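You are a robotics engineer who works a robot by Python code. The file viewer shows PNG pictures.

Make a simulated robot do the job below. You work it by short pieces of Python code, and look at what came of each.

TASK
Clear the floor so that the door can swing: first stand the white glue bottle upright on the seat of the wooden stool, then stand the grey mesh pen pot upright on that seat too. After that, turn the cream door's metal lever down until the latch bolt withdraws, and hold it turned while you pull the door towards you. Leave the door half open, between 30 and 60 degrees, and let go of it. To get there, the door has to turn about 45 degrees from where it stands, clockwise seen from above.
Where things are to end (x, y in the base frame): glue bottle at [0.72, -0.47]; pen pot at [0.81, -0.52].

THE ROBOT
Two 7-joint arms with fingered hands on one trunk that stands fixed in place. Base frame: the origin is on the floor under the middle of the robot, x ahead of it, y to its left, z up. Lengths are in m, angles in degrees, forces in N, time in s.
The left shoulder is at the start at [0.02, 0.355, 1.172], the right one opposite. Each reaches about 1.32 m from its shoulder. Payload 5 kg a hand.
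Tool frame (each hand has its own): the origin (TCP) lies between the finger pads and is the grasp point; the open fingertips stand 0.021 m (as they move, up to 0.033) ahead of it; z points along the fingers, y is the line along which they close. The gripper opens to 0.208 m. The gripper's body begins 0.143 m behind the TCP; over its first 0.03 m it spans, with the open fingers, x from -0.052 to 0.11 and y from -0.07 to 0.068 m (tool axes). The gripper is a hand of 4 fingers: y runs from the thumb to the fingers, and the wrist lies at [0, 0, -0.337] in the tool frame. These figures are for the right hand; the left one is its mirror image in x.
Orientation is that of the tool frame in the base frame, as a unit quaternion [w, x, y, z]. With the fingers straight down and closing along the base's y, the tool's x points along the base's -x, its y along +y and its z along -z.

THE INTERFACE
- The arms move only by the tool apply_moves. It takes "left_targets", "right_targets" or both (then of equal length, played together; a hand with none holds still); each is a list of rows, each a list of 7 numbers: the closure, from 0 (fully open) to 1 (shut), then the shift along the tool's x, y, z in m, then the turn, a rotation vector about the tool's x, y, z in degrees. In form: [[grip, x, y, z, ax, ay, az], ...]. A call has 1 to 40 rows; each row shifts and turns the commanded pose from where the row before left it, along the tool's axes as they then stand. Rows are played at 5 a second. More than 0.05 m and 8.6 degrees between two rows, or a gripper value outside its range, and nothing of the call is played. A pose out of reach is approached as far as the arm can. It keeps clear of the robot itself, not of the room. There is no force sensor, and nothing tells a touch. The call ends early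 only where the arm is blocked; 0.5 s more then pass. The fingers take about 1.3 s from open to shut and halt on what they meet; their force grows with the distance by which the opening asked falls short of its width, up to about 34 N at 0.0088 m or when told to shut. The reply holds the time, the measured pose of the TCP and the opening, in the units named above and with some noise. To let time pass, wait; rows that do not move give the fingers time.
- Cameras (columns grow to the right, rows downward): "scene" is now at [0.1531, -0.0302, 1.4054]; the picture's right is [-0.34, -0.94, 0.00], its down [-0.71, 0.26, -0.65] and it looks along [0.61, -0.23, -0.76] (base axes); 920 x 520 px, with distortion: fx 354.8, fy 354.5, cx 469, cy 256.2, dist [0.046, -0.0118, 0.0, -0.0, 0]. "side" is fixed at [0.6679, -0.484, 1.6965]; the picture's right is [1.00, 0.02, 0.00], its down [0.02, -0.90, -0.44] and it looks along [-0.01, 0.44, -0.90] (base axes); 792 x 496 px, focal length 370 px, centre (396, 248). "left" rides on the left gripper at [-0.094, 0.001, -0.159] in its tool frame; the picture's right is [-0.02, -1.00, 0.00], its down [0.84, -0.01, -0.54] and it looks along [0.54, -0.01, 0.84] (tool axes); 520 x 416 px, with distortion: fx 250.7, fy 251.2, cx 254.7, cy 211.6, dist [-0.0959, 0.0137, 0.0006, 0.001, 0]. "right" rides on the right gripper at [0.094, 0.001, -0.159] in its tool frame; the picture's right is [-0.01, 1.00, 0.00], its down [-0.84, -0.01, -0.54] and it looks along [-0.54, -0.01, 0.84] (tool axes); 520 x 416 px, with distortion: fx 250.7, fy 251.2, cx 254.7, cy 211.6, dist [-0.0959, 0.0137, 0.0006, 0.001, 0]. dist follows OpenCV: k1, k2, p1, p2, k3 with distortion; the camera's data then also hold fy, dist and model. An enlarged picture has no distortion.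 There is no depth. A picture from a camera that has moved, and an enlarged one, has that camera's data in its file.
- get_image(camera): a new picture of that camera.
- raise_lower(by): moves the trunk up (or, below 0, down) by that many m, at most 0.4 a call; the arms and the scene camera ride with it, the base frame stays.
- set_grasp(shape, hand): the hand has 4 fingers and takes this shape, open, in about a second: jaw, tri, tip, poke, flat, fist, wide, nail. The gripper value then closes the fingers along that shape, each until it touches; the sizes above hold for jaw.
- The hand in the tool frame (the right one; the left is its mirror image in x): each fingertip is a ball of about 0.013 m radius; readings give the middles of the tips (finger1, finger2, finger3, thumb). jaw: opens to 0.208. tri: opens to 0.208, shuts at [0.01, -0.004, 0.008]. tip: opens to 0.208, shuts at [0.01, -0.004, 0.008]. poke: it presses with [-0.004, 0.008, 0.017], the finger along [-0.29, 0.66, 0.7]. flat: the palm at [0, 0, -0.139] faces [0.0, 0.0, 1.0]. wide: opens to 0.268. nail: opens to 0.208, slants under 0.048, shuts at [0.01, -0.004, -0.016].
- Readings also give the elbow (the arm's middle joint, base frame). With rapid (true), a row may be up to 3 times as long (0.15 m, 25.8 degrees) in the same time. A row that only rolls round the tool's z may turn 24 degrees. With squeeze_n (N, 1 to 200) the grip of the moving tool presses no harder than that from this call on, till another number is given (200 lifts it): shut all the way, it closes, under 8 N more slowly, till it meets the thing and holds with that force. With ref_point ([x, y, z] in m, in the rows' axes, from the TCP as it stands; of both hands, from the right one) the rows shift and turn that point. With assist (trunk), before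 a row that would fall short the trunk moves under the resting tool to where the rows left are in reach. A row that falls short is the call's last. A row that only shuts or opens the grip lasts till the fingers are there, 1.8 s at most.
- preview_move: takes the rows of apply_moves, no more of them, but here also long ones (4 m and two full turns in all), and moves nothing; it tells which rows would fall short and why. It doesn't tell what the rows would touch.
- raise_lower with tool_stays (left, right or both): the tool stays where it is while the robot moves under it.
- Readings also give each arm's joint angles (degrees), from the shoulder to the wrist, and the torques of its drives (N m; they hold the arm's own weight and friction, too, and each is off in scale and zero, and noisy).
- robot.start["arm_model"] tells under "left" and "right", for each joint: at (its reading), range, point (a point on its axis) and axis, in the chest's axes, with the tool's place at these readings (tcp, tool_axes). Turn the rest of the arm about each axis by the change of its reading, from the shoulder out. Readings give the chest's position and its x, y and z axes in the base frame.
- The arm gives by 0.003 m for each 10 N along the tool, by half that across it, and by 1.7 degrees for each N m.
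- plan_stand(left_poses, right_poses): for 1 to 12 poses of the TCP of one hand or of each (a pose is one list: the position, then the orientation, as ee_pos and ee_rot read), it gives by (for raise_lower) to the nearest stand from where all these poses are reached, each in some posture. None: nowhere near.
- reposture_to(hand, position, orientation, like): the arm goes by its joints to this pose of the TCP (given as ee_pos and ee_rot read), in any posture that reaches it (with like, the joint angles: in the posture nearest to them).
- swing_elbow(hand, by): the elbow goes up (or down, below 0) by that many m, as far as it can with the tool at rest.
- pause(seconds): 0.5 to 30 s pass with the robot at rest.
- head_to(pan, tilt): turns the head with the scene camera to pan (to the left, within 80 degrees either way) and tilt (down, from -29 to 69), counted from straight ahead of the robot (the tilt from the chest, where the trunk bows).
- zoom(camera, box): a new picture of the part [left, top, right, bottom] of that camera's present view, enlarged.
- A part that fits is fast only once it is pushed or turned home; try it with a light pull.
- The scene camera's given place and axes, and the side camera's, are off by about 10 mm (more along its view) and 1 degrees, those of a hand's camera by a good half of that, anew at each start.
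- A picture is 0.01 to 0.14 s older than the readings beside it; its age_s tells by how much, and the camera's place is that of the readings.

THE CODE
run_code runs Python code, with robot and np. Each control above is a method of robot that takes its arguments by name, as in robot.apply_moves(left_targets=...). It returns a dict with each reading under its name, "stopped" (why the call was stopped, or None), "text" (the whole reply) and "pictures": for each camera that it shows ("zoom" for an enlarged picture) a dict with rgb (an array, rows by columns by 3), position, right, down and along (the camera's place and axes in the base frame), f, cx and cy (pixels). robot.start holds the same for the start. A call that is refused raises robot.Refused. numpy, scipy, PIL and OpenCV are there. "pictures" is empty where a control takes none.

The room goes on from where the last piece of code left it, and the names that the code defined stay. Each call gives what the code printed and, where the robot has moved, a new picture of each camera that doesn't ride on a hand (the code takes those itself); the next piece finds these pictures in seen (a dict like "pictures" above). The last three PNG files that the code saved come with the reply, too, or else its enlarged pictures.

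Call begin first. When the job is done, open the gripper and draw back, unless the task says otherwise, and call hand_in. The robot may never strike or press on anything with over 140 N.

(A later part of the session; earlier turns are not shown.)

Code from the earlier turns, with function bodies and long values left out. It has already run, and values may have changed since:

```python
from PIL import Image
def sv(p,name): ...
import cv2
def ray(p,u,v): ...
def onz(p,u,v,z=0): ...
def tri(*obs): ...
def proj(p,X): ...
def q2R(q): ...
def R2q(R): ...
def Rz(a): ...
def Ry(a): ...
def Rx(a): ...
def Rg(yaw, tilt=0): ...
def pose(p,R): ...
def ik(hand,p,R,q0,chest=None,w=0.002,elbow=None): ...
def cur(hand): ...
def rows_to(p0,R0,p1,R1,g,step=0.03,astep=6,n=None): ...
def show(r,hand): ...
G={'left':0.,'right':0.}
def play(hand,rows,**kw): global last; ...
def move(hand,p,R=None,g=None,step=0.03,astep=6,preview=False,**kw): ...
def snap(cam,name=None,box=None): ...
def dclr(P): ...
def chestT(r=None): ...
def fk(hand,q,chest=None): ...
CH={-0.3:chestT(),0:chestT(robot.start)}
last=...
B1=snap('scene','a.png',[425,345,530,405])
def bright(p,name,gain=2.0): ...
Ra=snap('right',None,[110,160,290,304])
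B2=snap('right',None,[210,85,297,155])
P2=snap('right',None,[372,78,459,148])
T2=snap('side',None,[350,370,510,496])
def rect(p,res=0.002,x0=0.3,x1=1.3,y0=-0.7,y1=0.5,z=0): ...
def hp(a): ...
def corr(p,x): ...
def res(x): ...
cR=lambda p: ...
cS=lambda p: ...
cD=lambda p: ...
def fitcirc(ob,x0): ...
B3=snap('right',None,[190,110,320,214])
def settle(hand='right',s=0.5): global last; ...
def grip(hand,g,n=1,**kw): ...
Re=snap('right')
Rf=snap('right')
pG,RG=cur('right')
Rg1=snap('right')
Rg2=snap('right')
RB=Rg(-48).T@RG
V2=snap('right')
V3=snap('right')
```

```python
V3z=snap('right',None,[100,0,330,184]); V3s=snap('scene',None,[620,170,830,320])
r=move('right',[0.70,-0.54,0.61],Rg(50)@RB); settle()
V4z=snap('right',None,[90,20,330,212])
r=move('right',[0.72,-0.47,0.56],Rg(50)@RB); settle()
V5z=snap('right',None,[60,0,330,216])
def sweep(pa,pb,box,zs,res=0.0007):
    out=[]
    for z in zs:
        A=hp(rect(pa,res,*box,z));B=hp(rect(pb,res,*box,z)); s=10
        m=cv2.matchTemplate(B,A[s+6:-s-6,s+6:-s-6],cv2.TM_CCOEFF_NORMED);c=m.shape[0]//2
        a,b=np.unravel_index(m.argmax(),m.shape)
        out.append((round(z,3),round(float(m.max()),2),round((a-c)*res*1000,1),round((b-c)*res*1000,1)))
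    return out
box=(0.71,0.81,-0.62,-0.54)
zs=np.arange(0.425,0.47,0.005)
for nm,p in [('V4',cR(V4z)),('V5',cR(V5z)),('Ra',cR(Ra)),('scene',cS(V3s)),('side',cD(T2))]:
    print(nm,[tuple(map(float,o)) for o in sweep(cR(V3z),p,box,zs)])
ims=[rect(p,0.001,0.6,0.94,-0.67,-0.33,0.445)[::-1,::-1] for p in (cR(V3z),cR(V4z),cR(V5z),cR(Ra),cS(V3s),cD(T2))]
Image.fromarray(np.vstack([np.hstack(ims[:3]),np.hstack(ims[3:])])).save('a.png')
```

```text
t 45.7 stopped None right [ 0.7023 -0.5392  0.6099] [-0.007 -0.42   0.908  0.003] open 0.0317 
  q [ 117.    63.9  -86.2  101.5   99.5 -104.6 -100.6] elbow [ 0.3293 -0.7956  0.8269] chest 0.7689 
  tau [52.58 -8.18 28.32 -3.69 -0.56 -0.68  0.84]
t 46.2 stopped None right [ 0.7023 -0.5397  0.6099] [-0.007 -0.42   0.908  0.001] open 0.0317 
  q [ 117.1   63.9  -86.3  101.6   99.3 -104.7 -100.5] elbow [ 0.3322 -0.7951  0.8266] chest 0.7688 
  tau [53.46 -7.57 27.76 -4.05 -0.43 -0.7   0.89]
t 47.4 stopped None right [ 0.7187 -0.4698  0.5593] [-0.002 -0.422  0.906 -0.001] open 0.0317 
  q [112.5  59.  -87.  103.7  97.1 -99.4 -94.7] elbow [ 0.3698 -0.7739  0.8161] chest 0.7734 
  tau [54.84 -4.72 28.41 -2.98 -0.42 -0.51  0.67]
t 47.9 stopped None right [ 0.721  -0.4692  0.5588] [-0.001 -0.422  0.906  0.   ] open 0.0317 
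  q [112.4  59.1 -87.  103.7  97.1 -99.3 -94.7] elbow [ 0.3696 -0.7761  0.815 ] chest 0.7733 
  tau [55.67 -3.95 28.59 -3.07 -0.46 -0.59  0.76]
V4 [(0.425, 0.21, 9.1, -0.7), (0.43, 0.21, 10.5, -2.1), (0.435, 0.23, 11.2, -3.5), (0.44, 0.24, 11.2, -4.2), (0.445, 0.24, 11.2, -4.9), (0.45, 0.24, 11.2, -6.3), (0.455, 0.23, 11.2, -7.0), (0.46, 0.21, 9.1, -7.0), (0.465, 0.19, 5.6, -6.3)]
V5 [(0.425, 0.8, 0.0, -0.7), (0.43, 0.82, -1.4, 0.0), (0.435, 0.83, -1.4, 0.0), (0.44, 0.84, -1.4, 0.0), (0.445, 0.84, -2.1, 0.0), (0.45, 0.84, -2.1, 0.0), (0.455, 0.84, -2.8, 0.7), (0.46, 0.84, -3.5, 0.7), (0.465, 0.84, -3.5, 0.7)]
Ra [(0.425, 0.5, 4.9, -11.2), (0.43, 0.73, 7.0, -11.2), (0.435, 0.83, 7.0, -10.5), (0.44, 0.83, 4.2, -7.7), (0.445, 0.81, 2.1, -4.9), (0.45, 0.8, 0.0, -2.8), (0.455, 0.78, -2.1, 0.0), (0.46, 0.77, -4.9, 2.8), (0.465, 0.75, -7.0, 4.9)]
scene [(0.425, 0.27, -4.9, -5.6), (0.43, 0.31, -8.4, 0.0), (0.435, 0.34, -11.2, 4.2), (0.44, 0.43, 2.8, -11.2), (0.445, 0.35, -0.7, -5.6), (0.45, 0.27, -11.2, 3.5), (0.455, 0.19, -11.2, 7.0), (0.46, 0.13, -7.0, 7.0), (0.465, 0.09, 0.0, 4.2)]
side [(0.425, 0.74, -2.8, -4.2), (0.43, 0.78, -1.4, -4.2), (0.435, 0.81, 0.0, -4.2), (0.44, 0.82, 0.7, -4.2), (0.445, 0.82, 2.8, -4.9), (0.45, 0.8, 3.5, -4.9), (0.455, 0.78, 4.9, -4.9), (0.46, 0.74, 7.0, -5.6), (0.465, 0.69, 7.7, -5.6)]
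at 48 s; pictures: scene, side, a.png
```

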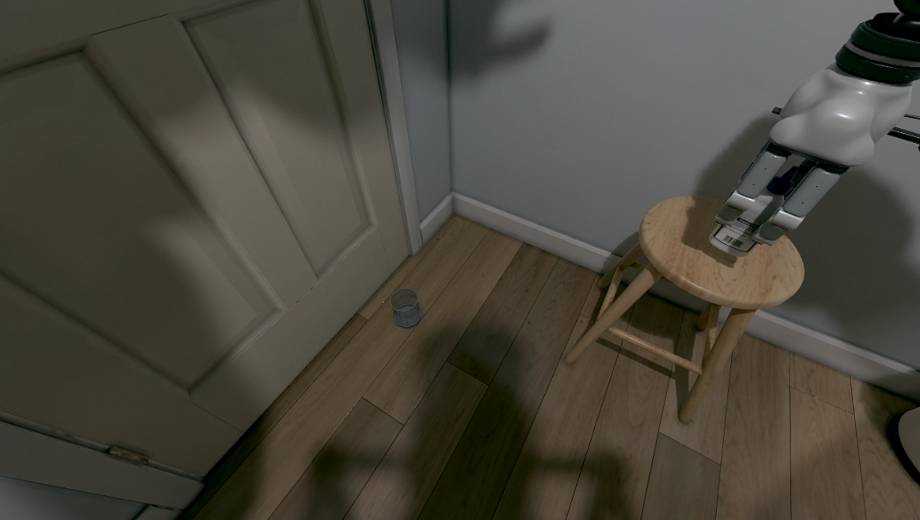

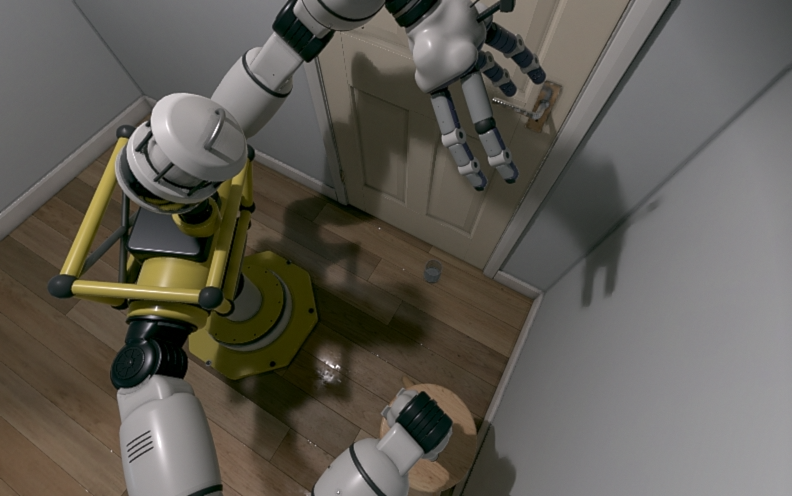

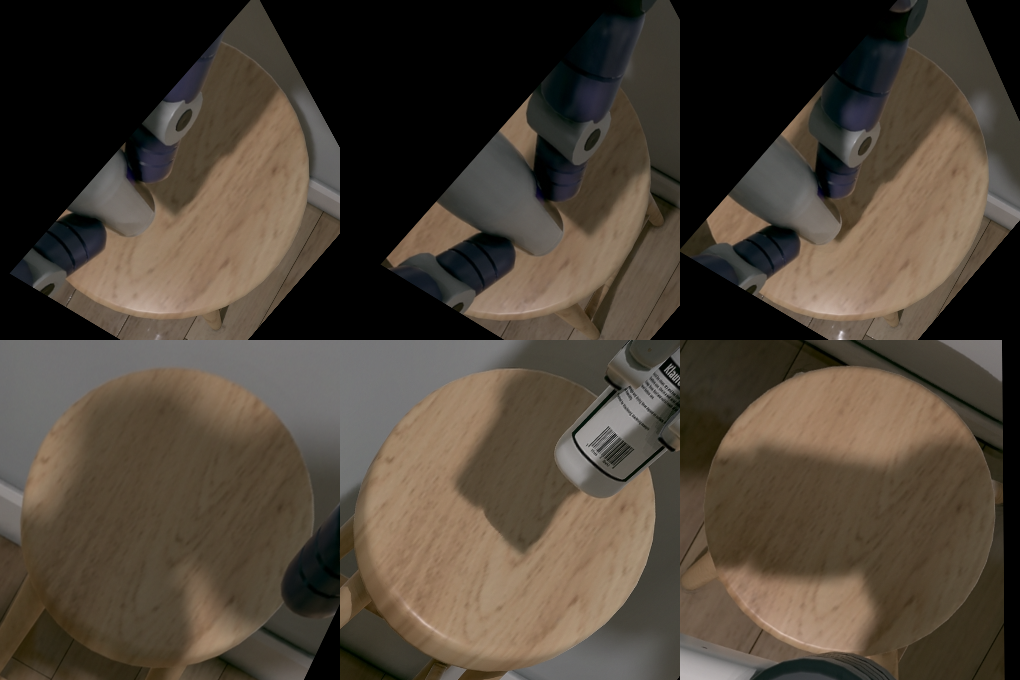

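```python
r=move('right',[0.72,-0.47,0.535],RG.copy().__rmatmul__(Rz(98)),step=0.012); settle()
def tavg(hand,n=4):
    global last
    T=[]
    for i in range(n):
        last=robot.pause(seconds=0.5); T.append(last[hand+'_joint torques'])
    return np.mean(T,0)
def probe(hand,row,n):
    global last
    for i in range(n):
        last=robot.apply_moves(**{hand+'_targets':[row]})
        t=tavg(hand,2); print(np.array(last[hand+'_ee_pos']),np.round(t,2),last[hand+'_opening'],last['chest position'][2])
print(tavg('right'))
probe('right',[1,0,0,0.002,0,0,0],4)
bright(snap('scene',None,[665,200,785,290]),'a.png',1.4)
```

```text
t 49.5 stopped None right [ 0.7189 -0.4697  0.539 ] [-0.003 -0.42   0.908  0.002] open 0.0317 
  q [110.7  59.5 -87.2 104.4  96.1 -98.  -94.3] elbow [ 0.3691 -0.777   0.8073] chest 0.7733 
  tau [55.51 -3.99 28.38 -3.03 -0.48 -0.77  0.88]
t 50.0 stopped None right [ 0.7189 -0.4697  0.5387] [-0.003 -0.42   0.908  0.002] open 0.0317 
  q [110.7  59.4 -87.2 104.4  96.  -98.  -94.3] elbow [ 0.3691 -0.777   0.8073] chest 0.7732 
  tau [55.83 -4.04 28.67 -2.94 -0.41 -0.65  0.84]
[56.3475 -3.805  29.3675 -2.62   -0.37   -0.655   0.8425]
[ 0.7191 -0.4702  0.5357] [56.27 -2.84 29.23 -2.4  -0.5  -0.59  0.84] 0.0317 0.7732
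[ 0.7182 -0.4686  0.5331] [56.31 -4.22 29.18 -2.68 -0.4  -0.57  0.8 ] 0.0318 0.7732
[ 0.7195 -0.4708  0.5309] [56.16 -3.33 29.78 -2.9  -0.4  -0.58  0.74] 0.0318 0.7732
[ 0.7192 -0.4696  0.5287] [55.26 -3.78 29.5  -2.69 -0.4  -0.51  0.8 ] 0.0318 0.7732
at 58 s; pictures: scene, side, a.png
```

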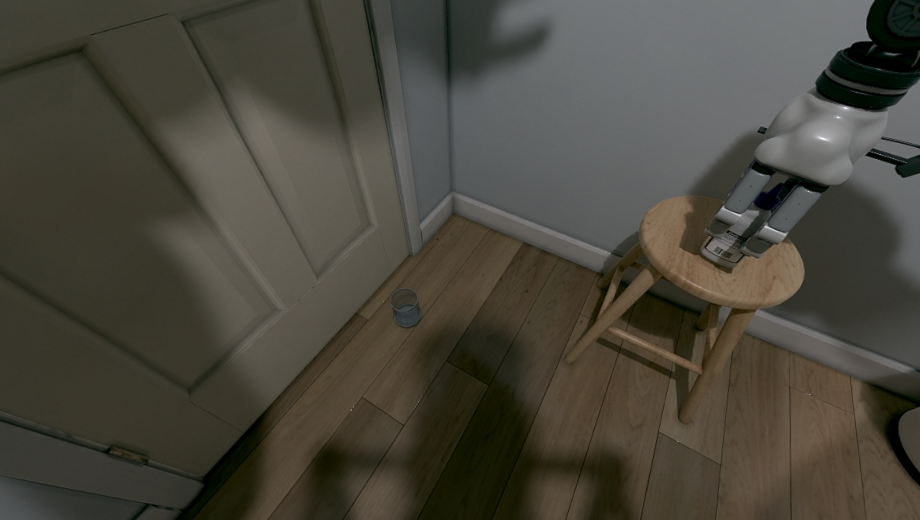

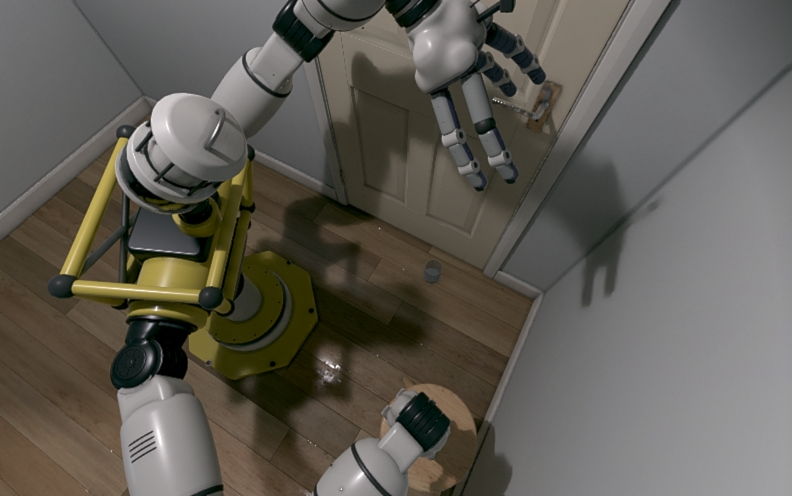

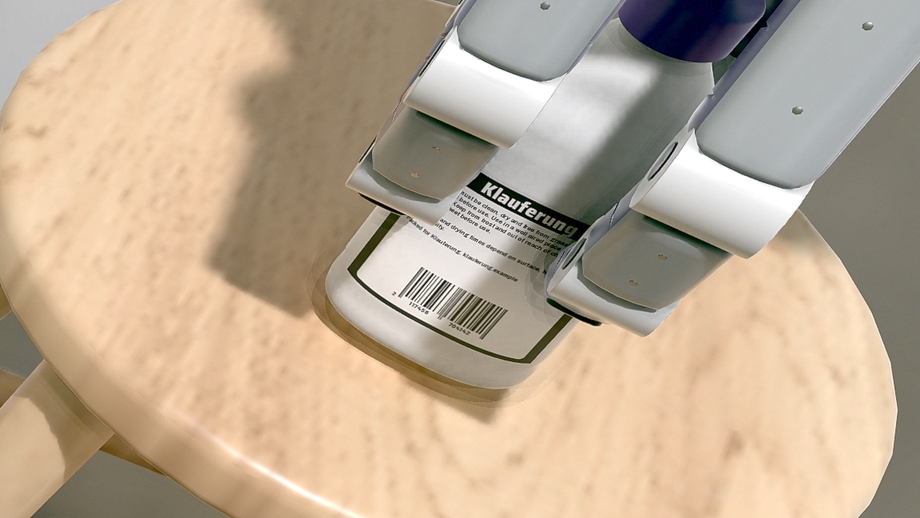

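```python
def touch(hand,row,nmax,j=(0,2),thr=3.5):
    global last
    t0=tavg(hand,3)
    for i in range(nmax):
        last=robot.apply_moves(**{hand+'_targets':[row]})
        t=tavg(hand,2); d=sum(t[k]-t0[k] for k in j)
        print(np.array(last[hand+'_ee_pos']),np.array(last[hand+'_ee_rot']),np.round(t,2),last[hand+'_opening'],round(d,2))
        if d<-thr: break
touch('right',[1,0,0,0.002,0,0,0],5)
bright(snap('scene',None,[665,200,785,290]),'a.png',1.4); bright(snap('right'),'b.png',1.4)
```

```text
[ 0.7191 -0.4685  0.5257] [-0.003 -0.42   0.908  0.002] [55.72 -3.5  29.39 -2.48 -0.54 -0.55  0.78] 0.0318 -0.19
[ 0.718  -0.4682  0.525 ] [-0.003 -0.42   0.908  0.002] [56.38 -3.25 29.06 -2.15 -0.42 -0.62  0.88] 0.031 0.14
[ 0.7172 -0.4692  0.5237] [-0.003 -0.42   0.908  0.002] [56.18 -2.6  29.22 -2.31 -0.43 -0.59  0.74] 0.031 0.1
[ 0.717  -0.4688  0.5225] [-0.003 -0.42   0.908  0.002] [54.94 -3.26 28.16 -2.72 -0.72 -0.37  0.76] 0.0318 -2.2
[ 0.717  -0.4688  0.5223] [-0.003 -0.42   0.908  0.001] [50.98 -3.97 26.5  -1.46 -0.62 -0.3   0.86] 0.0319 -7.83
at 68 s; pictures: scene, side, a.png, b.png
```

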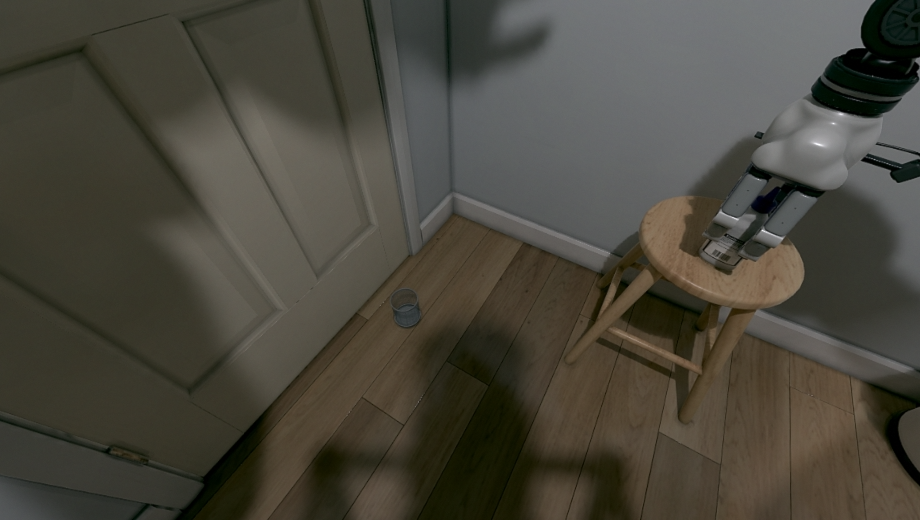

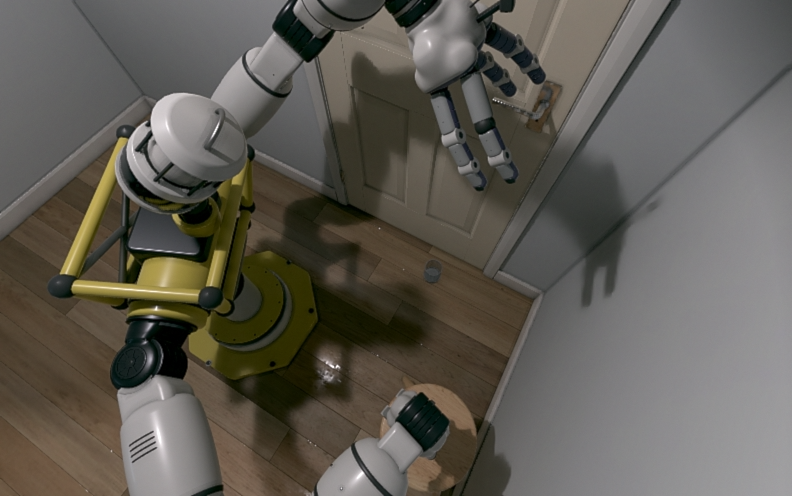

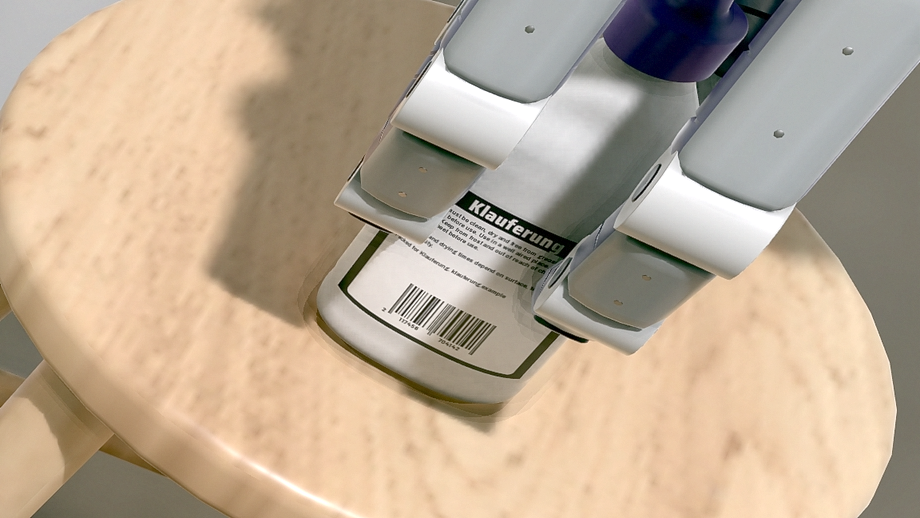

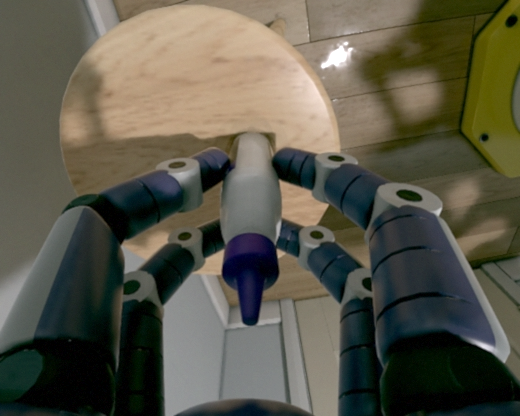

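```python
r=play('right',[[1,0,0,-0.0012,0,0,0]])
r=play('right',[[g,0,0,0,0,0,0] for g in (0.88,0.84,0.80,0.75,0.68,0.6,0.5)]); settle(s=0.6)
print(last['right_fingertips'])
bright(snap('right'),'a.png',1.4)
p,R=cur('right')
r=move('right',p+[0,0,0.19],R,step=0.02)
W1=snap('right');bright(W1,'b.png',1.4); W2=snap('scene',None,[620,130,860,320]); bright(W2,'c.png',1.4)
```

```text
t 68.7 stopped None right [ 0.717  -0.4688  0.5223] [-0.003 -0.42   0.908  0.001] open 0.0319 
  q [109.4  59.6 -87.3 104.8  95.1 -97.  -94.1] elbow [ 0.3697 -0.7729  0.798 ] chest 0.7733 
  tau [51.37 -3.66 25.94 -2.47 -0.63 -0.32  0.78]
t 71.9 stopped None right [ 0.7185 -0.47    0.5181] [-0.003 -0.42   0.908  0.002] open 0.1034 
  q [109.3  59.7 -87.4 104.9  95.  -96.8 -94.2] elbow [ 0.3697 -0.7729  0.798 ] chest 0.7732 
  tau [54.43 -2.38 27.82 -1.77 -0.58 -0.69  0.88]
t 72.5 stopped None right [ 0.7185 -0.47    0.5181] [-0.003 -0.42   0.908  0.002] open 0.1034 
  q [109.3  59.7 -87.4 104.9  95.  -96.8 -94.2] elbow [ 0.3697 -0.7729  0.798 ] chest 0.7732 
  tau [54.16 -3.04 28.54 -1.86 -0.51 -0.64  0.67]
[[0.029, 0.0644, 0.0073], [-0.029, 0.0639, 0.0088], [-0.0294, -0.0639, 0.0076], [0.0304, -0.0636, 0.0079]]
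t 75.1 stopped None right [ 0.7183 -0.4691  0.7076] [-0.004 -0.421  0.907  0.001] open 0.1034 
  q [ 127.3   55.   -89.6   96.4  106.3 -108.   -95.8] elbow [ 0.3778 -0.7522  0.8915] chest 0.7696 
  tau [54.59 -9.62 26.35 -6.23 -0.44 -0.65  0.85]
at 75 s; pictures: scene, side, a.png, b.png, c.png
```

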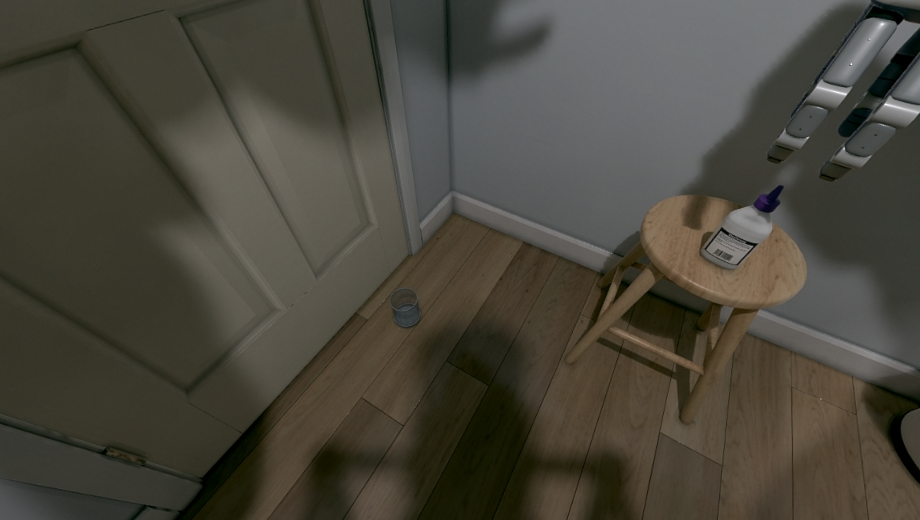

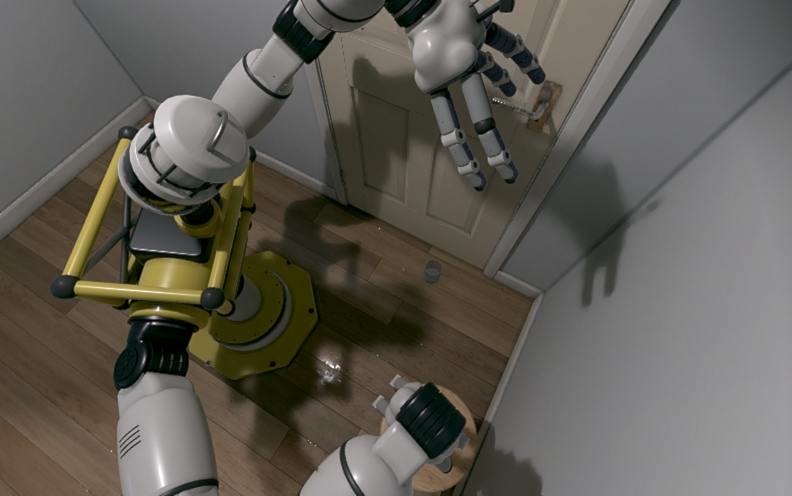

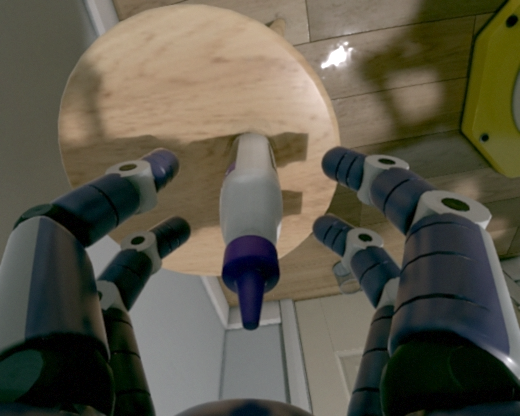

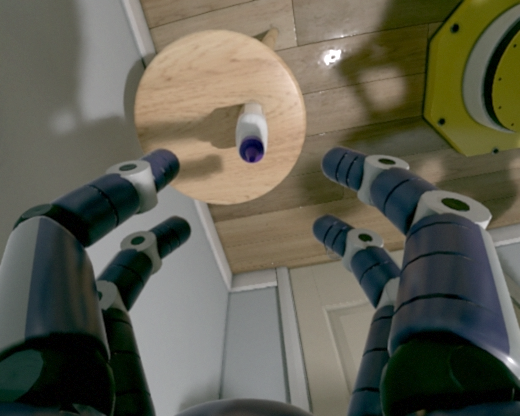

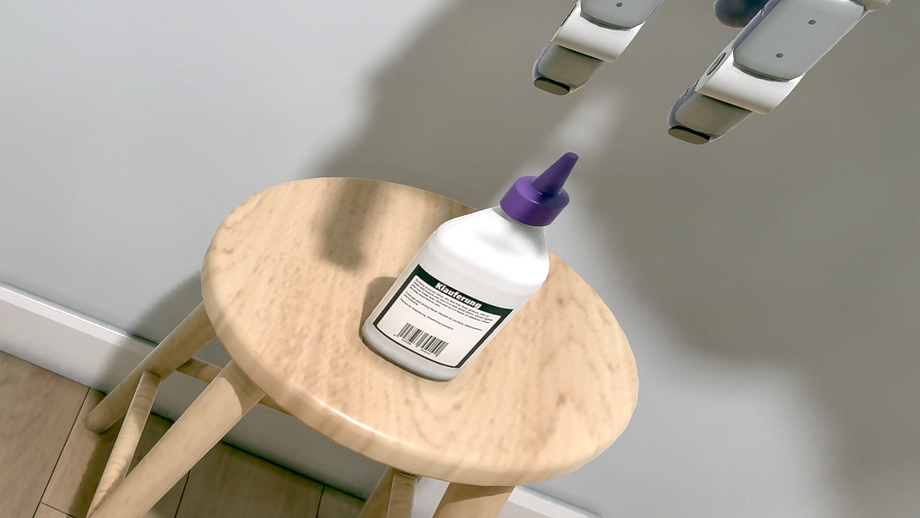

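```python
print('bottle tip',tri((cR(W1),252,154),(cS(W2),571,157)))
PP=np.array([0.835,0.19,0.075])
for yaw in (30,45,60):
    for tilt in (0,5,10,15):
        r=robot.plan_stand(right_poses=[pose(PP,Rg(yaw,tilt)),pose(PP+[0,0,0.12],Rg(yaw,tilt))]); print(yaw,tilt,r['text'],end=' | ')
    print()
def chest_at(by):
    f=(-by-0.195)/0.1; return np.array([0.0297*f,0,1.172+by]),Ry(6.7*f)
print(chest_at(-0.4))
for by in (-0.45,-0.5,-0.55):
  for tilt in (0,10):
    q,e,ea,pts=ik('right',PP,Rg(45,tilt),[90,0,-115,60,74,-62,-30],chest_at(by)); print(by,tilt,np.round(q),round(e,4),round(ea,1),pts[3])
```

```text
bottle tip (array([ 0.7132, -0.4726,  0.6238]), [0.0011, 0.0011])
30 0 by: None | 30 5 by: -0.1 | 30 10 by: -0.1 | 30 15 by: -0.1 | 
45 0 by: None | 45 5 by: -0.1 | 45 10 by: -0.1 | 45 15 by: -0.1 | 
60 0 by: None | 60 5 by: -0.1 | 60 10 by: -0.1 | 60 15 by: -0.1 | 
(array([0.0609, 0.    , 0.772 ]), array([[ 0.9714,  0.    ,  0.2374],
       [ 0.    ,  1.    ,  0.    ],
       [-0.2374,  0.    ,  0.9714]]))
-0.45 0 [  89.  -21. -103.   29.   87.  -72.  -83.] 0.0 0.0 [ 0.531  -0.1389  0.5609]
-0.45 10 [  91.  -10. -107.   52.   82.  -60.  -69.] 0.0 0.0 [ 0.5696 -0.2325  0.5724]
-0.5 0 [  96.  -16. -103.   42.   87.  -74.  -75.] 0.0 0.0 [ 0.5735 -0.181   0.5414]
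-0.5 10 [  99.   -7. -105.   59.   82.  -63.  -64.] 0.0 0.0 [ 0.5976 -0.2555  0.5521]
-0.55 0 [ 104.  -13. -101.   50.   88.  -77.  -71.] 0.0 0.0 [ 0.6036 -0.207   0.5198]
-0.55 10 [ 105.   -5. -103.   66.   82.  -66.  -61.] 0.0 0.0 [ 0.6209 -0.2733  0.5291]
at 75 s; pictures: scene, side
```

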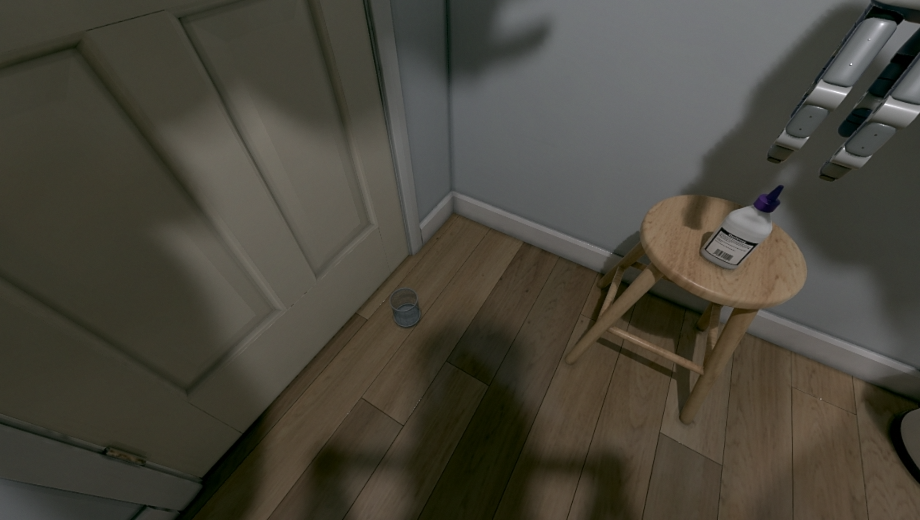

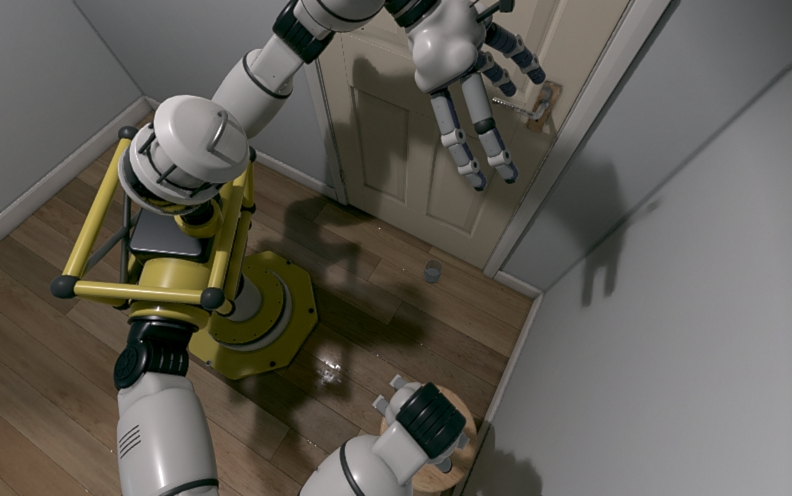

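```python
r=move('right',[0.68,-0.30,0.74],Rg(50,3),g=0.3)
r=move('right',[0.78,0.08,0.62],Rg(52,7),g=0.3)
r=move('left',[0.88,-0.02,1.22],Rg(-20,45)); print(dclr(r['left_elbow']))
r=robot.raise_lower(by=-0.1); last=r; show(r,'left');show(r,'right'); print(dclr(r['left_elbow']),chestT()); CH[-0.5]=chestT()
bright(snap('right'),'a.png',1.5)
move('right',PP,Rg(52,7),preview=True)
```

```text
t 76.8 stopped None right [ 0.6803 -0.2989  0.741 ] [ 0.021 -0.421  0.907  0.009] open 0.1423 
  q [ 128.8   44.9  -86.2  103.1  112.1 -103.8  -78. ] elbow [ 0.4282 -0.6911  0.9342] chest 0.7716 
  tau [57.38 -7.21 26.78 -8.92 -0.55 -0.38  0.95]
t 80.1 stopped None right [0.7804 0.0807 0.625 ] [ 0.052 -0.439  0.897  0.027] open 0.1423 
  q [120.6   7.  -91.3  77.1 104.2 -88.1 -71.7] elbow [ 0.5672 -0.3832  0.9127] chest 0.7699 
  tau [65.9   4.78 25.85 -8.63 -0.27 -0.57  0.47]
t 81.1 stopped None left [ 0.8851 -0.0178  1.2162] [ 0.374  0.161  0.911 -0.068] open 0.2077 
  q [148.5   0.  -74.2  38.7 -90.2  92.5 -65.3] elbow [0.436  0.3194 1.1299] chest 0.7701 
  tau [54.37  9.38 10.69 -4.21 -1.47 -2.4   0.03]
[0.2252]
t 82.8 stopped None left [ 0.8811 -0.0192  1.1227] [ 0.377  0.16   0.91  -0.069] open 0.2077 
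  q [157.7   3.2 -72.3  47.3 -90.6  94.4 -59.6] elbow [0.4676 0.3499 1.0349] chest 0.6725 
  tau [47.58 11.24 11.19 -5.19 -1.76 -2.38  0.06]
t 82.8 stopped None right [0.7796 0.0799 0.5265] [ 0.057 -0.439  0.896  0.03 ] open 0.1423 
  q [ 109.4    4.1  -62.5   84.1   80.1 -109.9  -66. ] elbow [ 0.6252 -0.3599  0.6509] chest 0.6725 
  tau [64.15 -0.84 25.45  3.06 -0.88  0.06  0.65]
[0.1834] (array([ 0.0967, -0.0001,  0.6725]), array([[ 0.9227, -0.0001,  0.3855],
       [ 0.    ,  1.    ,  0.    ],
       [-0.3855,  0.    ,  0.9227]]))
every row is in reach
right fingertips at the last pose, as now bent (base frame): [[0.752, 0.219, 0.06], [0.788, 0.264, 0.066], [0.922, 0.16, 0.067], [0.886, 0.113, 0.06]]
at 83 s; pictures: scene, side, a.png
```

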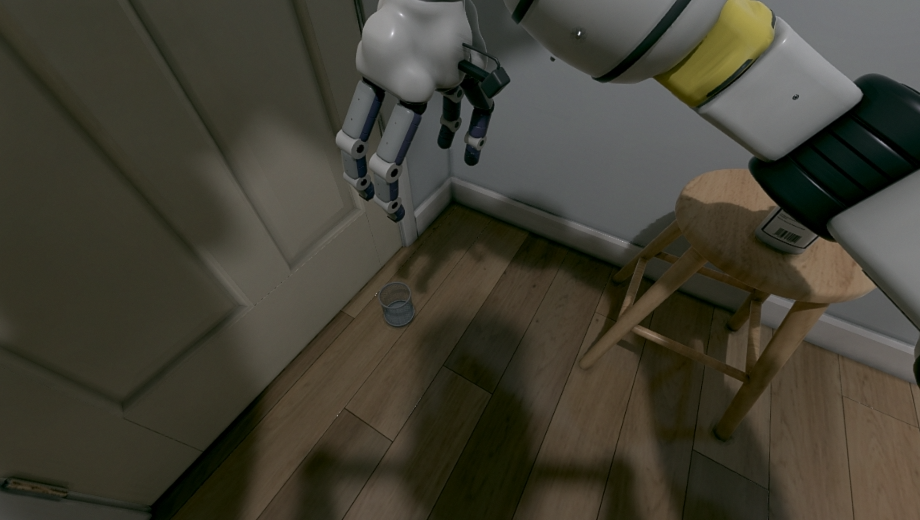

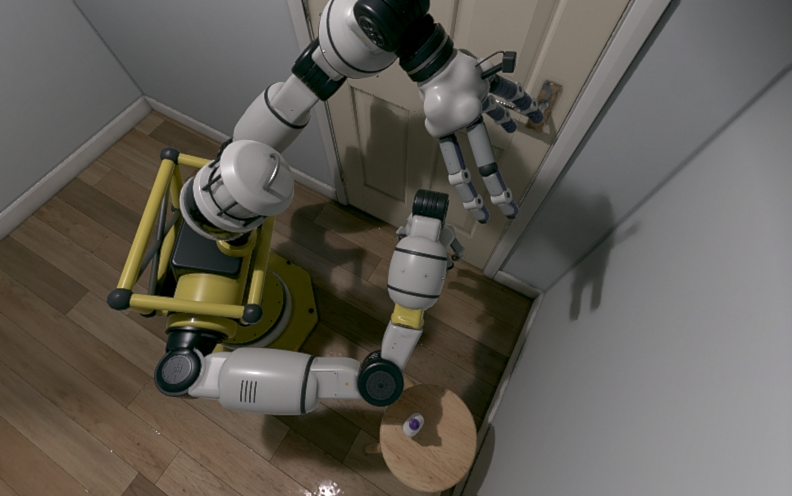

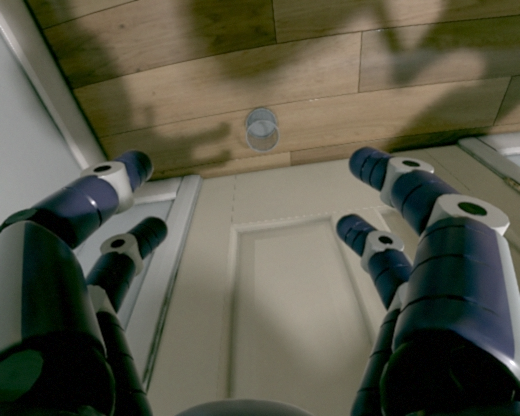

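```python
BT=np.array([0.716,-0.471]);ST=np.array([0.768,-0.503])
def eclr():
    e=np.array(last['right_elbow']); 
    db=np.hypot(np.linalg.norm(e[:2]-BT),max(0,e[2]-0.625)); ds=np.hypot(max(0,np.linalg.norm(e[:2]-ST)-0.146),max(0,e[2]-0.45))
    print('   elbow to bottle %.3f, to seat %.3f'%(db,ds)); return min(db,ds)
r=robot.swing_elbow(hand='right',by=0.2); last=r; show(r,'right'); eclr()
r=move('right',[0.825,0.17,0.42],Rg(52,7)); 
if eclr()>0.17:
    r=move('right',[0.832,0.186,0.24],Rg(52,7)); eclr(); settle()
    P3=snap('right',None,[170,70,330,198]); bright(P3,'a.png',1.5); bright(snap('right'),'b.png',1.5)
```

```text
t 84.9 stopped None right [0.78   0.0791 0.5193] [ 0.054 -0.439  0.896  0.029] open 0.1423 
  q [133.    8.8 -94.9  83.9 107.6 -84.  -67.8] elbow [ 0.5947 -0.3956  0.8377] chest 0.6718 
  tau [70.04  6.26 28.77 -9.51 -0.59 -0.03  0.76]
   elbow to bottle 0.256, to seat 0.392
t 87.0 stopped None right [0.8253 0.1693 0.4188] [ 0.056 -0.437  0.897  0.028] open 0.1423 
  q [125.4  -2.6 -98.4  69.8 102.8 -79.5 -70.6] elbow [ 0.6113 -0.2946  0.7741] chest 0.6745 
  tau [72.19  6.77 27.3  -6.82 -0.87  0.03  0.84]
   elbow to bottle 0.254, to seat 0.344
t 89.3 stopped None right [0.8341 0.1869 0.2453] [ 0.057 -0.437  0.897  0.025] open 0.1423 
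  q [ 115.7   -6.1 -105.7   65.9   96.7  -70.   -70.5] elbow [ 0.6204 -0.2661  0.6826] chest 0.6726 
  tau [71.31  2.33 25.89 -5.87 -0.62 -0.1   0.83]
   elbow to bottle 0.233, to seat 0.268
t 89.8 stopped None right [0.8342 0.187  0.2454] [ 0.057 -0.436  0.898  0.025] open 0.1423 
  q [ 115.7   -6.1 -105.7   65.9   96.8  -70.   -70.6] elbow [ 0.6205 -0.2652  0.6815] chest 0.6726 
  tau [71.72  1.15 25.58 -4.92 -0.78  0.03  1.02]
at 90 s; pictures: scene, side, a.png, b.png
```

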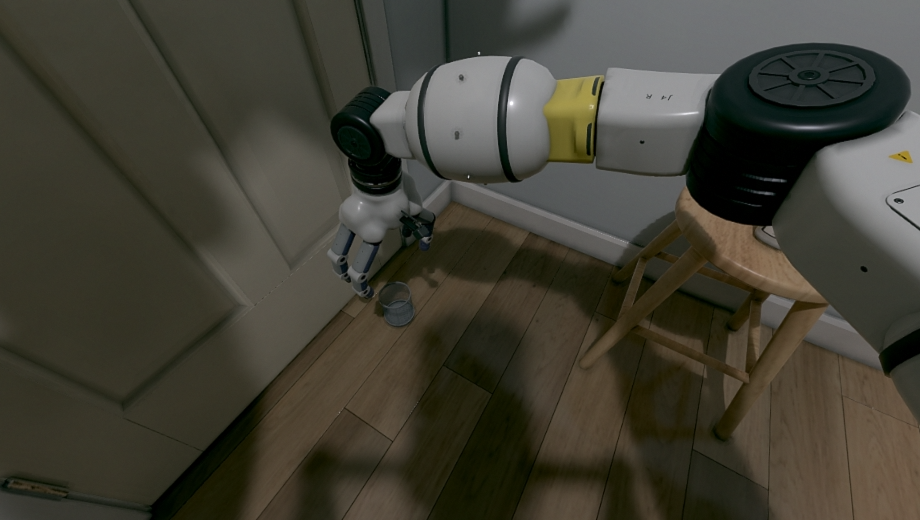

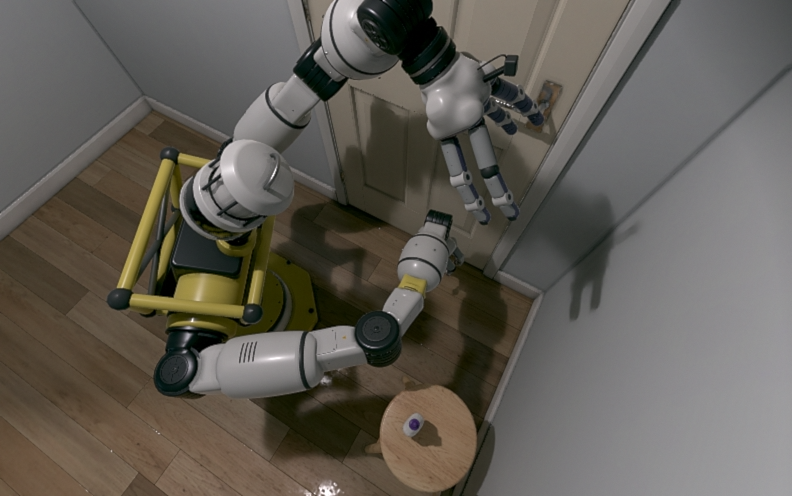

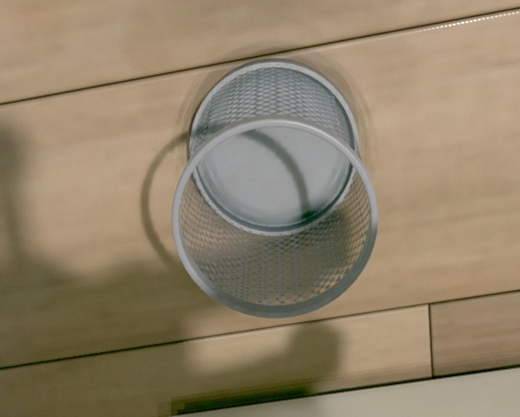

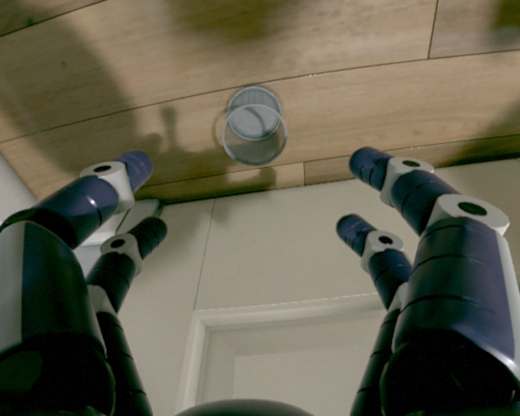

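```python
print('pot top',*fitcirc([(cR(P3),[(172,220),(275,115),(378,218),(275,318),(202,146),(348,146),(202,290),(348,290)]),(cR(P2),[(180,285),(275,368),(458,195),(365,100),(230,168),(400,312),(430,118),(205,345)])],[0.83,0.19,0.1,0.042]))
print('pot bottom',*fitcirc([(cR(P3),[(188,148),(275,59),(360,148),(215,83),(335,85)]),(cR(P2),[(58,230),(210,77),(100,130),(130,307),(80,283),(292,160)])],[0.83,0.19,0.0,0.042]))
print([onz(cR(P3),*uv) for uv in [(0,104),(430,304),(433,377),(200,411)]])
```

```text
pot top [0.8339 0.1925 0.1088 0.0402] [-2.8 -1.8  0.4  1.2 -3.1 -1.  -0.3  2.   2.9  1.2 -1.  -1.6  1.6  1.4 -1.6  2.3]
pot bottom [0.8345 0.1924 0.0218 0.0401] [-1.9 -2.6  1.8 -3.3 -0.6  2.9 -2.1  0.8  2.1  2.2  0.6]
[array([0.9265, 0.1016, 0.    ]), array([0.8227, 0.3212, 0.    ]), array([0.8472, 0.3646, 0.    ]), array([0.9738, 0.295 , 0.    ])]
at 90 s; pictures: none, as the robot has not moved
```

```python
r=move('right',[0.835,0.193,0.15],Rg(52,7),step=0.02); eclr(); settle()
P4=snap('right',None,[170,90,330,218]); bright(P4,'a.png',1.5)
r=move('right',[0.835,0.193,0.075],Rg(52,7),step=0.015); eclr(); settle()
P5=snap('right'); bright(P5,'b.png',1.5); bright(snap('scene',None,[320,230,480,350]),'c.png',1.5)
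a=P5['rgb'].copy()
th=np.linspace(0,6.283,40)
print(proj(cR(P5),[0.835,0.193,0.105]),proj(cR(P4),[0.835,0.193,0.105]))
```

```text
t 91.8 stopped None right [0.8341 0.192  0.1497] [ 0.055 -0.441  0.896  0.025] open 0.1423 
  q [ 109.6   -8.4 -109.1   61.2   93.9  -65.6  -72.3] elbow [ 0.6125 -0.2474  0.6234] chest 0.6719 
  tau [69.42 -0.94 24.51 -4.23 -0.58 -0.14  0.76]
   elbow to bottle 0.246, to seat 0.231
t 92.3 stopped None right [0.8339 0.192  0.1496] [ 0.055 -0.441  0.896  0.025] open 0.1423 
  q [ 109.6   -8.4 -109.1   61.2   94.   -65.6  -72.3] elbow [ 0.6125 -0.2474  0.6234] chest 0.6719 
  tau [70.55 -1.99 23.52 -3.77 -0.74  0.01  0.98]
t 93.9 stopped None right [0.8369 0.1933 0.0753] [ 0.053 -0.437  0.897  0.027] open 0.1423 
  q [ 104.2  -10.7 -111.5   55.2   92.5  -62.3  -74.5] elbow [ 0.6017 -0.2261  0.5762] chest 0.672 
  tau [69.18 -5.79 21.29 -3.21 -0.7  -0.14  0.64]
   elbow to bottle 0.270, to seat 0.217
t 94.4 stopped None right [0.8368 0.1941 0.0746] [ 0.053 -0.437  0.897  0.027] open 0.1423 
  q [ 104.2  -10.7 -111.5   55.2   92.4  -62.3  -74.4] elbow [ 0.6037 -0.2276  0.5748] chest 0.6718 
  tau [70.33 -5.36 22.75 -4.38 -0.57 -0.06  0.79]
[[250.9149 228.0128]] [[258.4423 275.629 ]]
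at 94 s; pictures: scene, side, a.png, b.png, c.png
```

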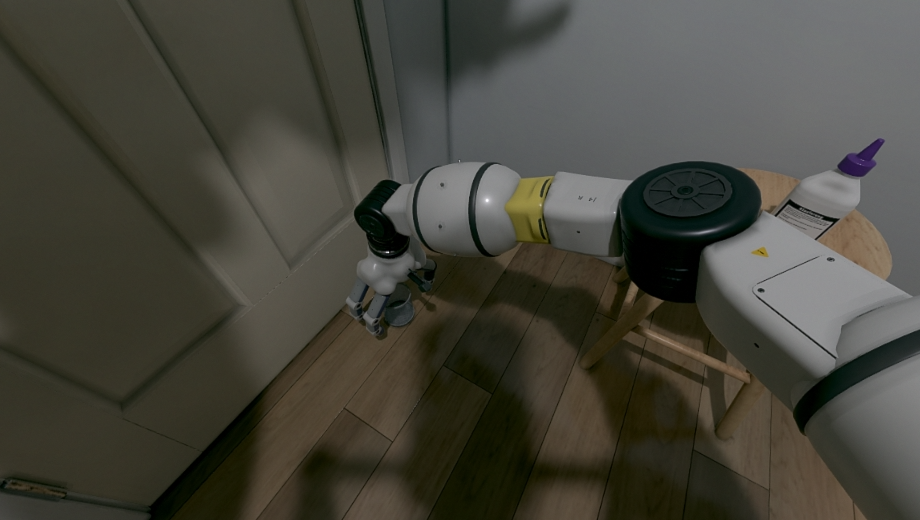

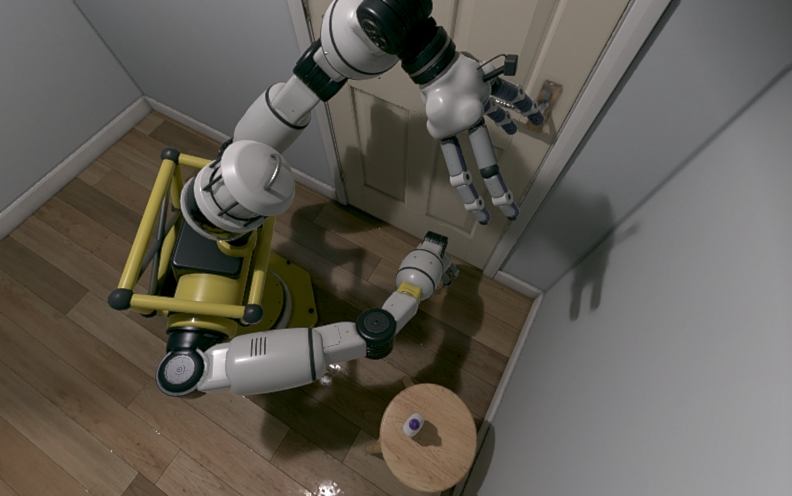

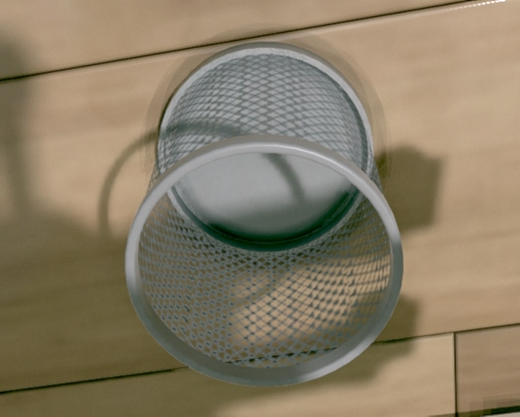

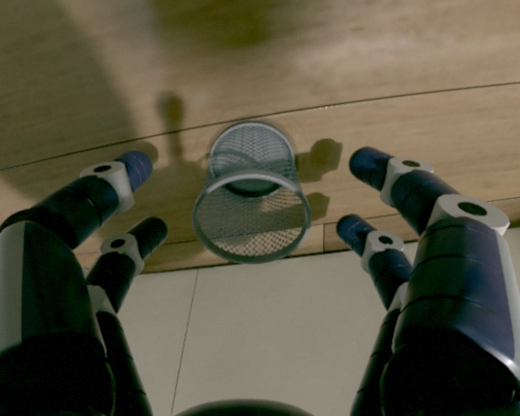

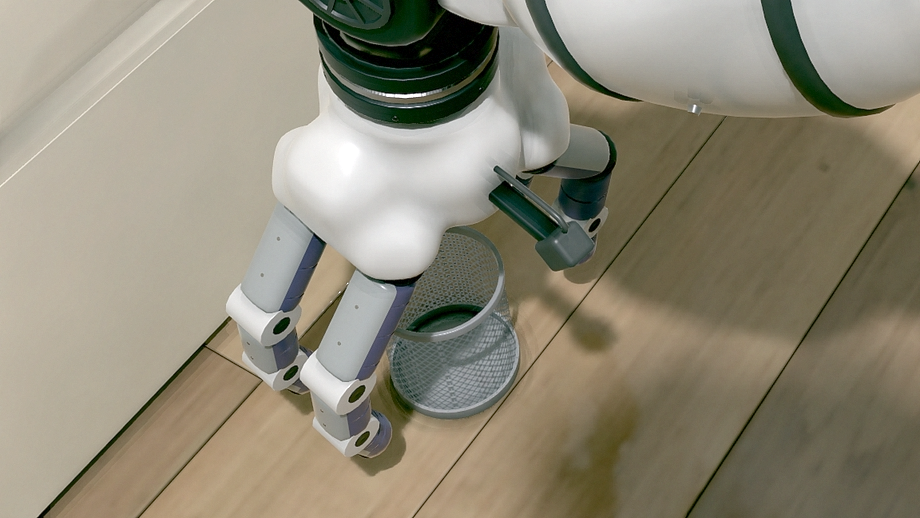

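```python
x,e=fitcirc([(cR(P3),[(172,220),(275,115),(378,218),(275,318),(202,146),(348,146),(202,290),(348,290)]),(cR(P4),[(125,265),(265,135),(403,262),(265,386)]),(cR(P5),[(192,218),(251,169),(311,216),(251,264)])],[0.83,0.19,0.1,0.042]); print(x,e)
print(fitcirc([(cR(P3),[(188,148),(275,59),(360,148),(215,83),(335,85)]),(cR(P4),[(158,145),(265,42),(373,147)]),(cR(P5),[(208,165),(252,121),(297,163)])],[0.83,0.19,0.0,0.042]))
for z in (0.095,0.10,0.105):
    print(z,[np.mean([onz(cR(p),*uv,z) for uv in uvs],0)[:2] for p,uvs in [(P4,[(265,135),(265,386)]),(P5,[(251,169),(251,264)])]])
```

```text
[0.8375 0.1987 0.095  0.0419] [-1.5 -0.3 -0.3  0.1 -1.2 -0.5 -0.3  0.7 -0.6  0.9 -0.6  0.   1.   2.5 -1.3  1.3]
(array([0.8374, 0.1987, 0.0085, 0.042 ]), array([-0.7, -0.8, -0.2, -0.9, -0.6, -0.9,  0.8, -0.9,  1.7,  1.4,  1.1]))
0.095 [array([0.8371, 0.1985]), array([0.8384, 0.1972])]
0.1 [array([0.8352, 0.1962]), array([0.8355, 0.1937])]
0.105 [array([0.8334, 0.1939]), array([0.8327, 0.1903])]
at 94 s; pictures: none, as the robot has not moved
```

```python
r=move('right',[0.837,0.1972,0.072],Rg(52,7),g=0.45); settle()
r=play('right',[[g,0,0,0,0,0,0] for g in (0.5,0.55,0.6,0.65,1.0)],squeeze_n=9); settle(s=0.8)
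print(last['right_fingertips'])
pG,RG=cur('right')
P6=snap('right'); bright(P6,'a.png',1.5)
r=move('right',pG+[0,0,0.04],RG,step=0.01); print(last['right_fingertips'])
P7=snap('right'); bright(P7,'b.png',1.5); bright(snap('scene',None,[320,220,480,340]),'c.png',1.5)
```

```text
t 95.1 stopped None right [0.8355 0.1958 0.0712] [ 0.057 -0.437  0.897  0.029] open 0.1256 
  q [ 104.   -10.7 -111.5   55.4   91.9  -61.8  -74.1] elbow [ 0.6038 -0.2273  0.574 ] chest 0.6716 
  tau [71.23 -7.77 22.34 -5.43 -0.5   0.03  0.48]
t 95.6 stopped None right [0.8357 0.1963 0.071 ] [ 0.058 -0.437  0.897  0.028] open 0.1043 
  q [ 104.   -10.6 -111.5   55.5   91.9  -61.6  -74. ] elbow [ 0.6038 -0.2273  0.574 ] chest 0.6717 
  tau [68.97 -4.58 23.25 -3.34 -0.61 -0.06  0.81]
t 99.3 stopped None right [0.8355 0.1962 0.0714] [ 0.058 -0.437  0.897  0.028] open 0.0569 
  q [ 104.   -10.6 -111.5   55.5   91.9  -61.6  -74. ] elbow [ 0.6035 -0.2275  0.5745] chest 0.6717 
  tau [71.7  -5.   22.86 -2.59 -0.77  0.09  0.8 ]
t 100.1 stopped None right [0.8356 0.1962 0.0717] [ 0.058 -0.437  0.897  0.028] open 0.0569 
  q [ 104.1  -10.6 -111.4   55.6   91.9  -61.6  -74. ] elbow [ 0.6035 -0.2275  0.5745] chest 0.6717 
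  tau [70.74 -4.88 22.96 -3.   -0.73  0.07  0.84]
[[0.0293, 0.0424, 0.0085], [-0.0285, 0.0372, 0.0077], [-0.0288, -0.0389, 0.008], [0.0297, -0.0419, 0.0078]]
t 101.4 stopped None right [0.8361 0.198  0.1121] [ 0.055 -0.436  0.898  0.027] open 0.0569 
  q [ 106.5   -9.8 -110.1   57.8   92.9  -64.   -73.2] elbow [ 0.6061 -0.2345  0.5987] chest 0.6737 
  tau [72.24 -3.32 24.04 -2.52 -0.59 -0.02  0.77]
[[0.0293, 0.0424, 0.0085], [-0.0285, 0.0372, 0.0077], [-0.0288, -0.0389, 0.008], [0.0297, -0.0419, 0.0078]]
at 101 s; pictures: scene, side, a.png, b.png, c.png
```

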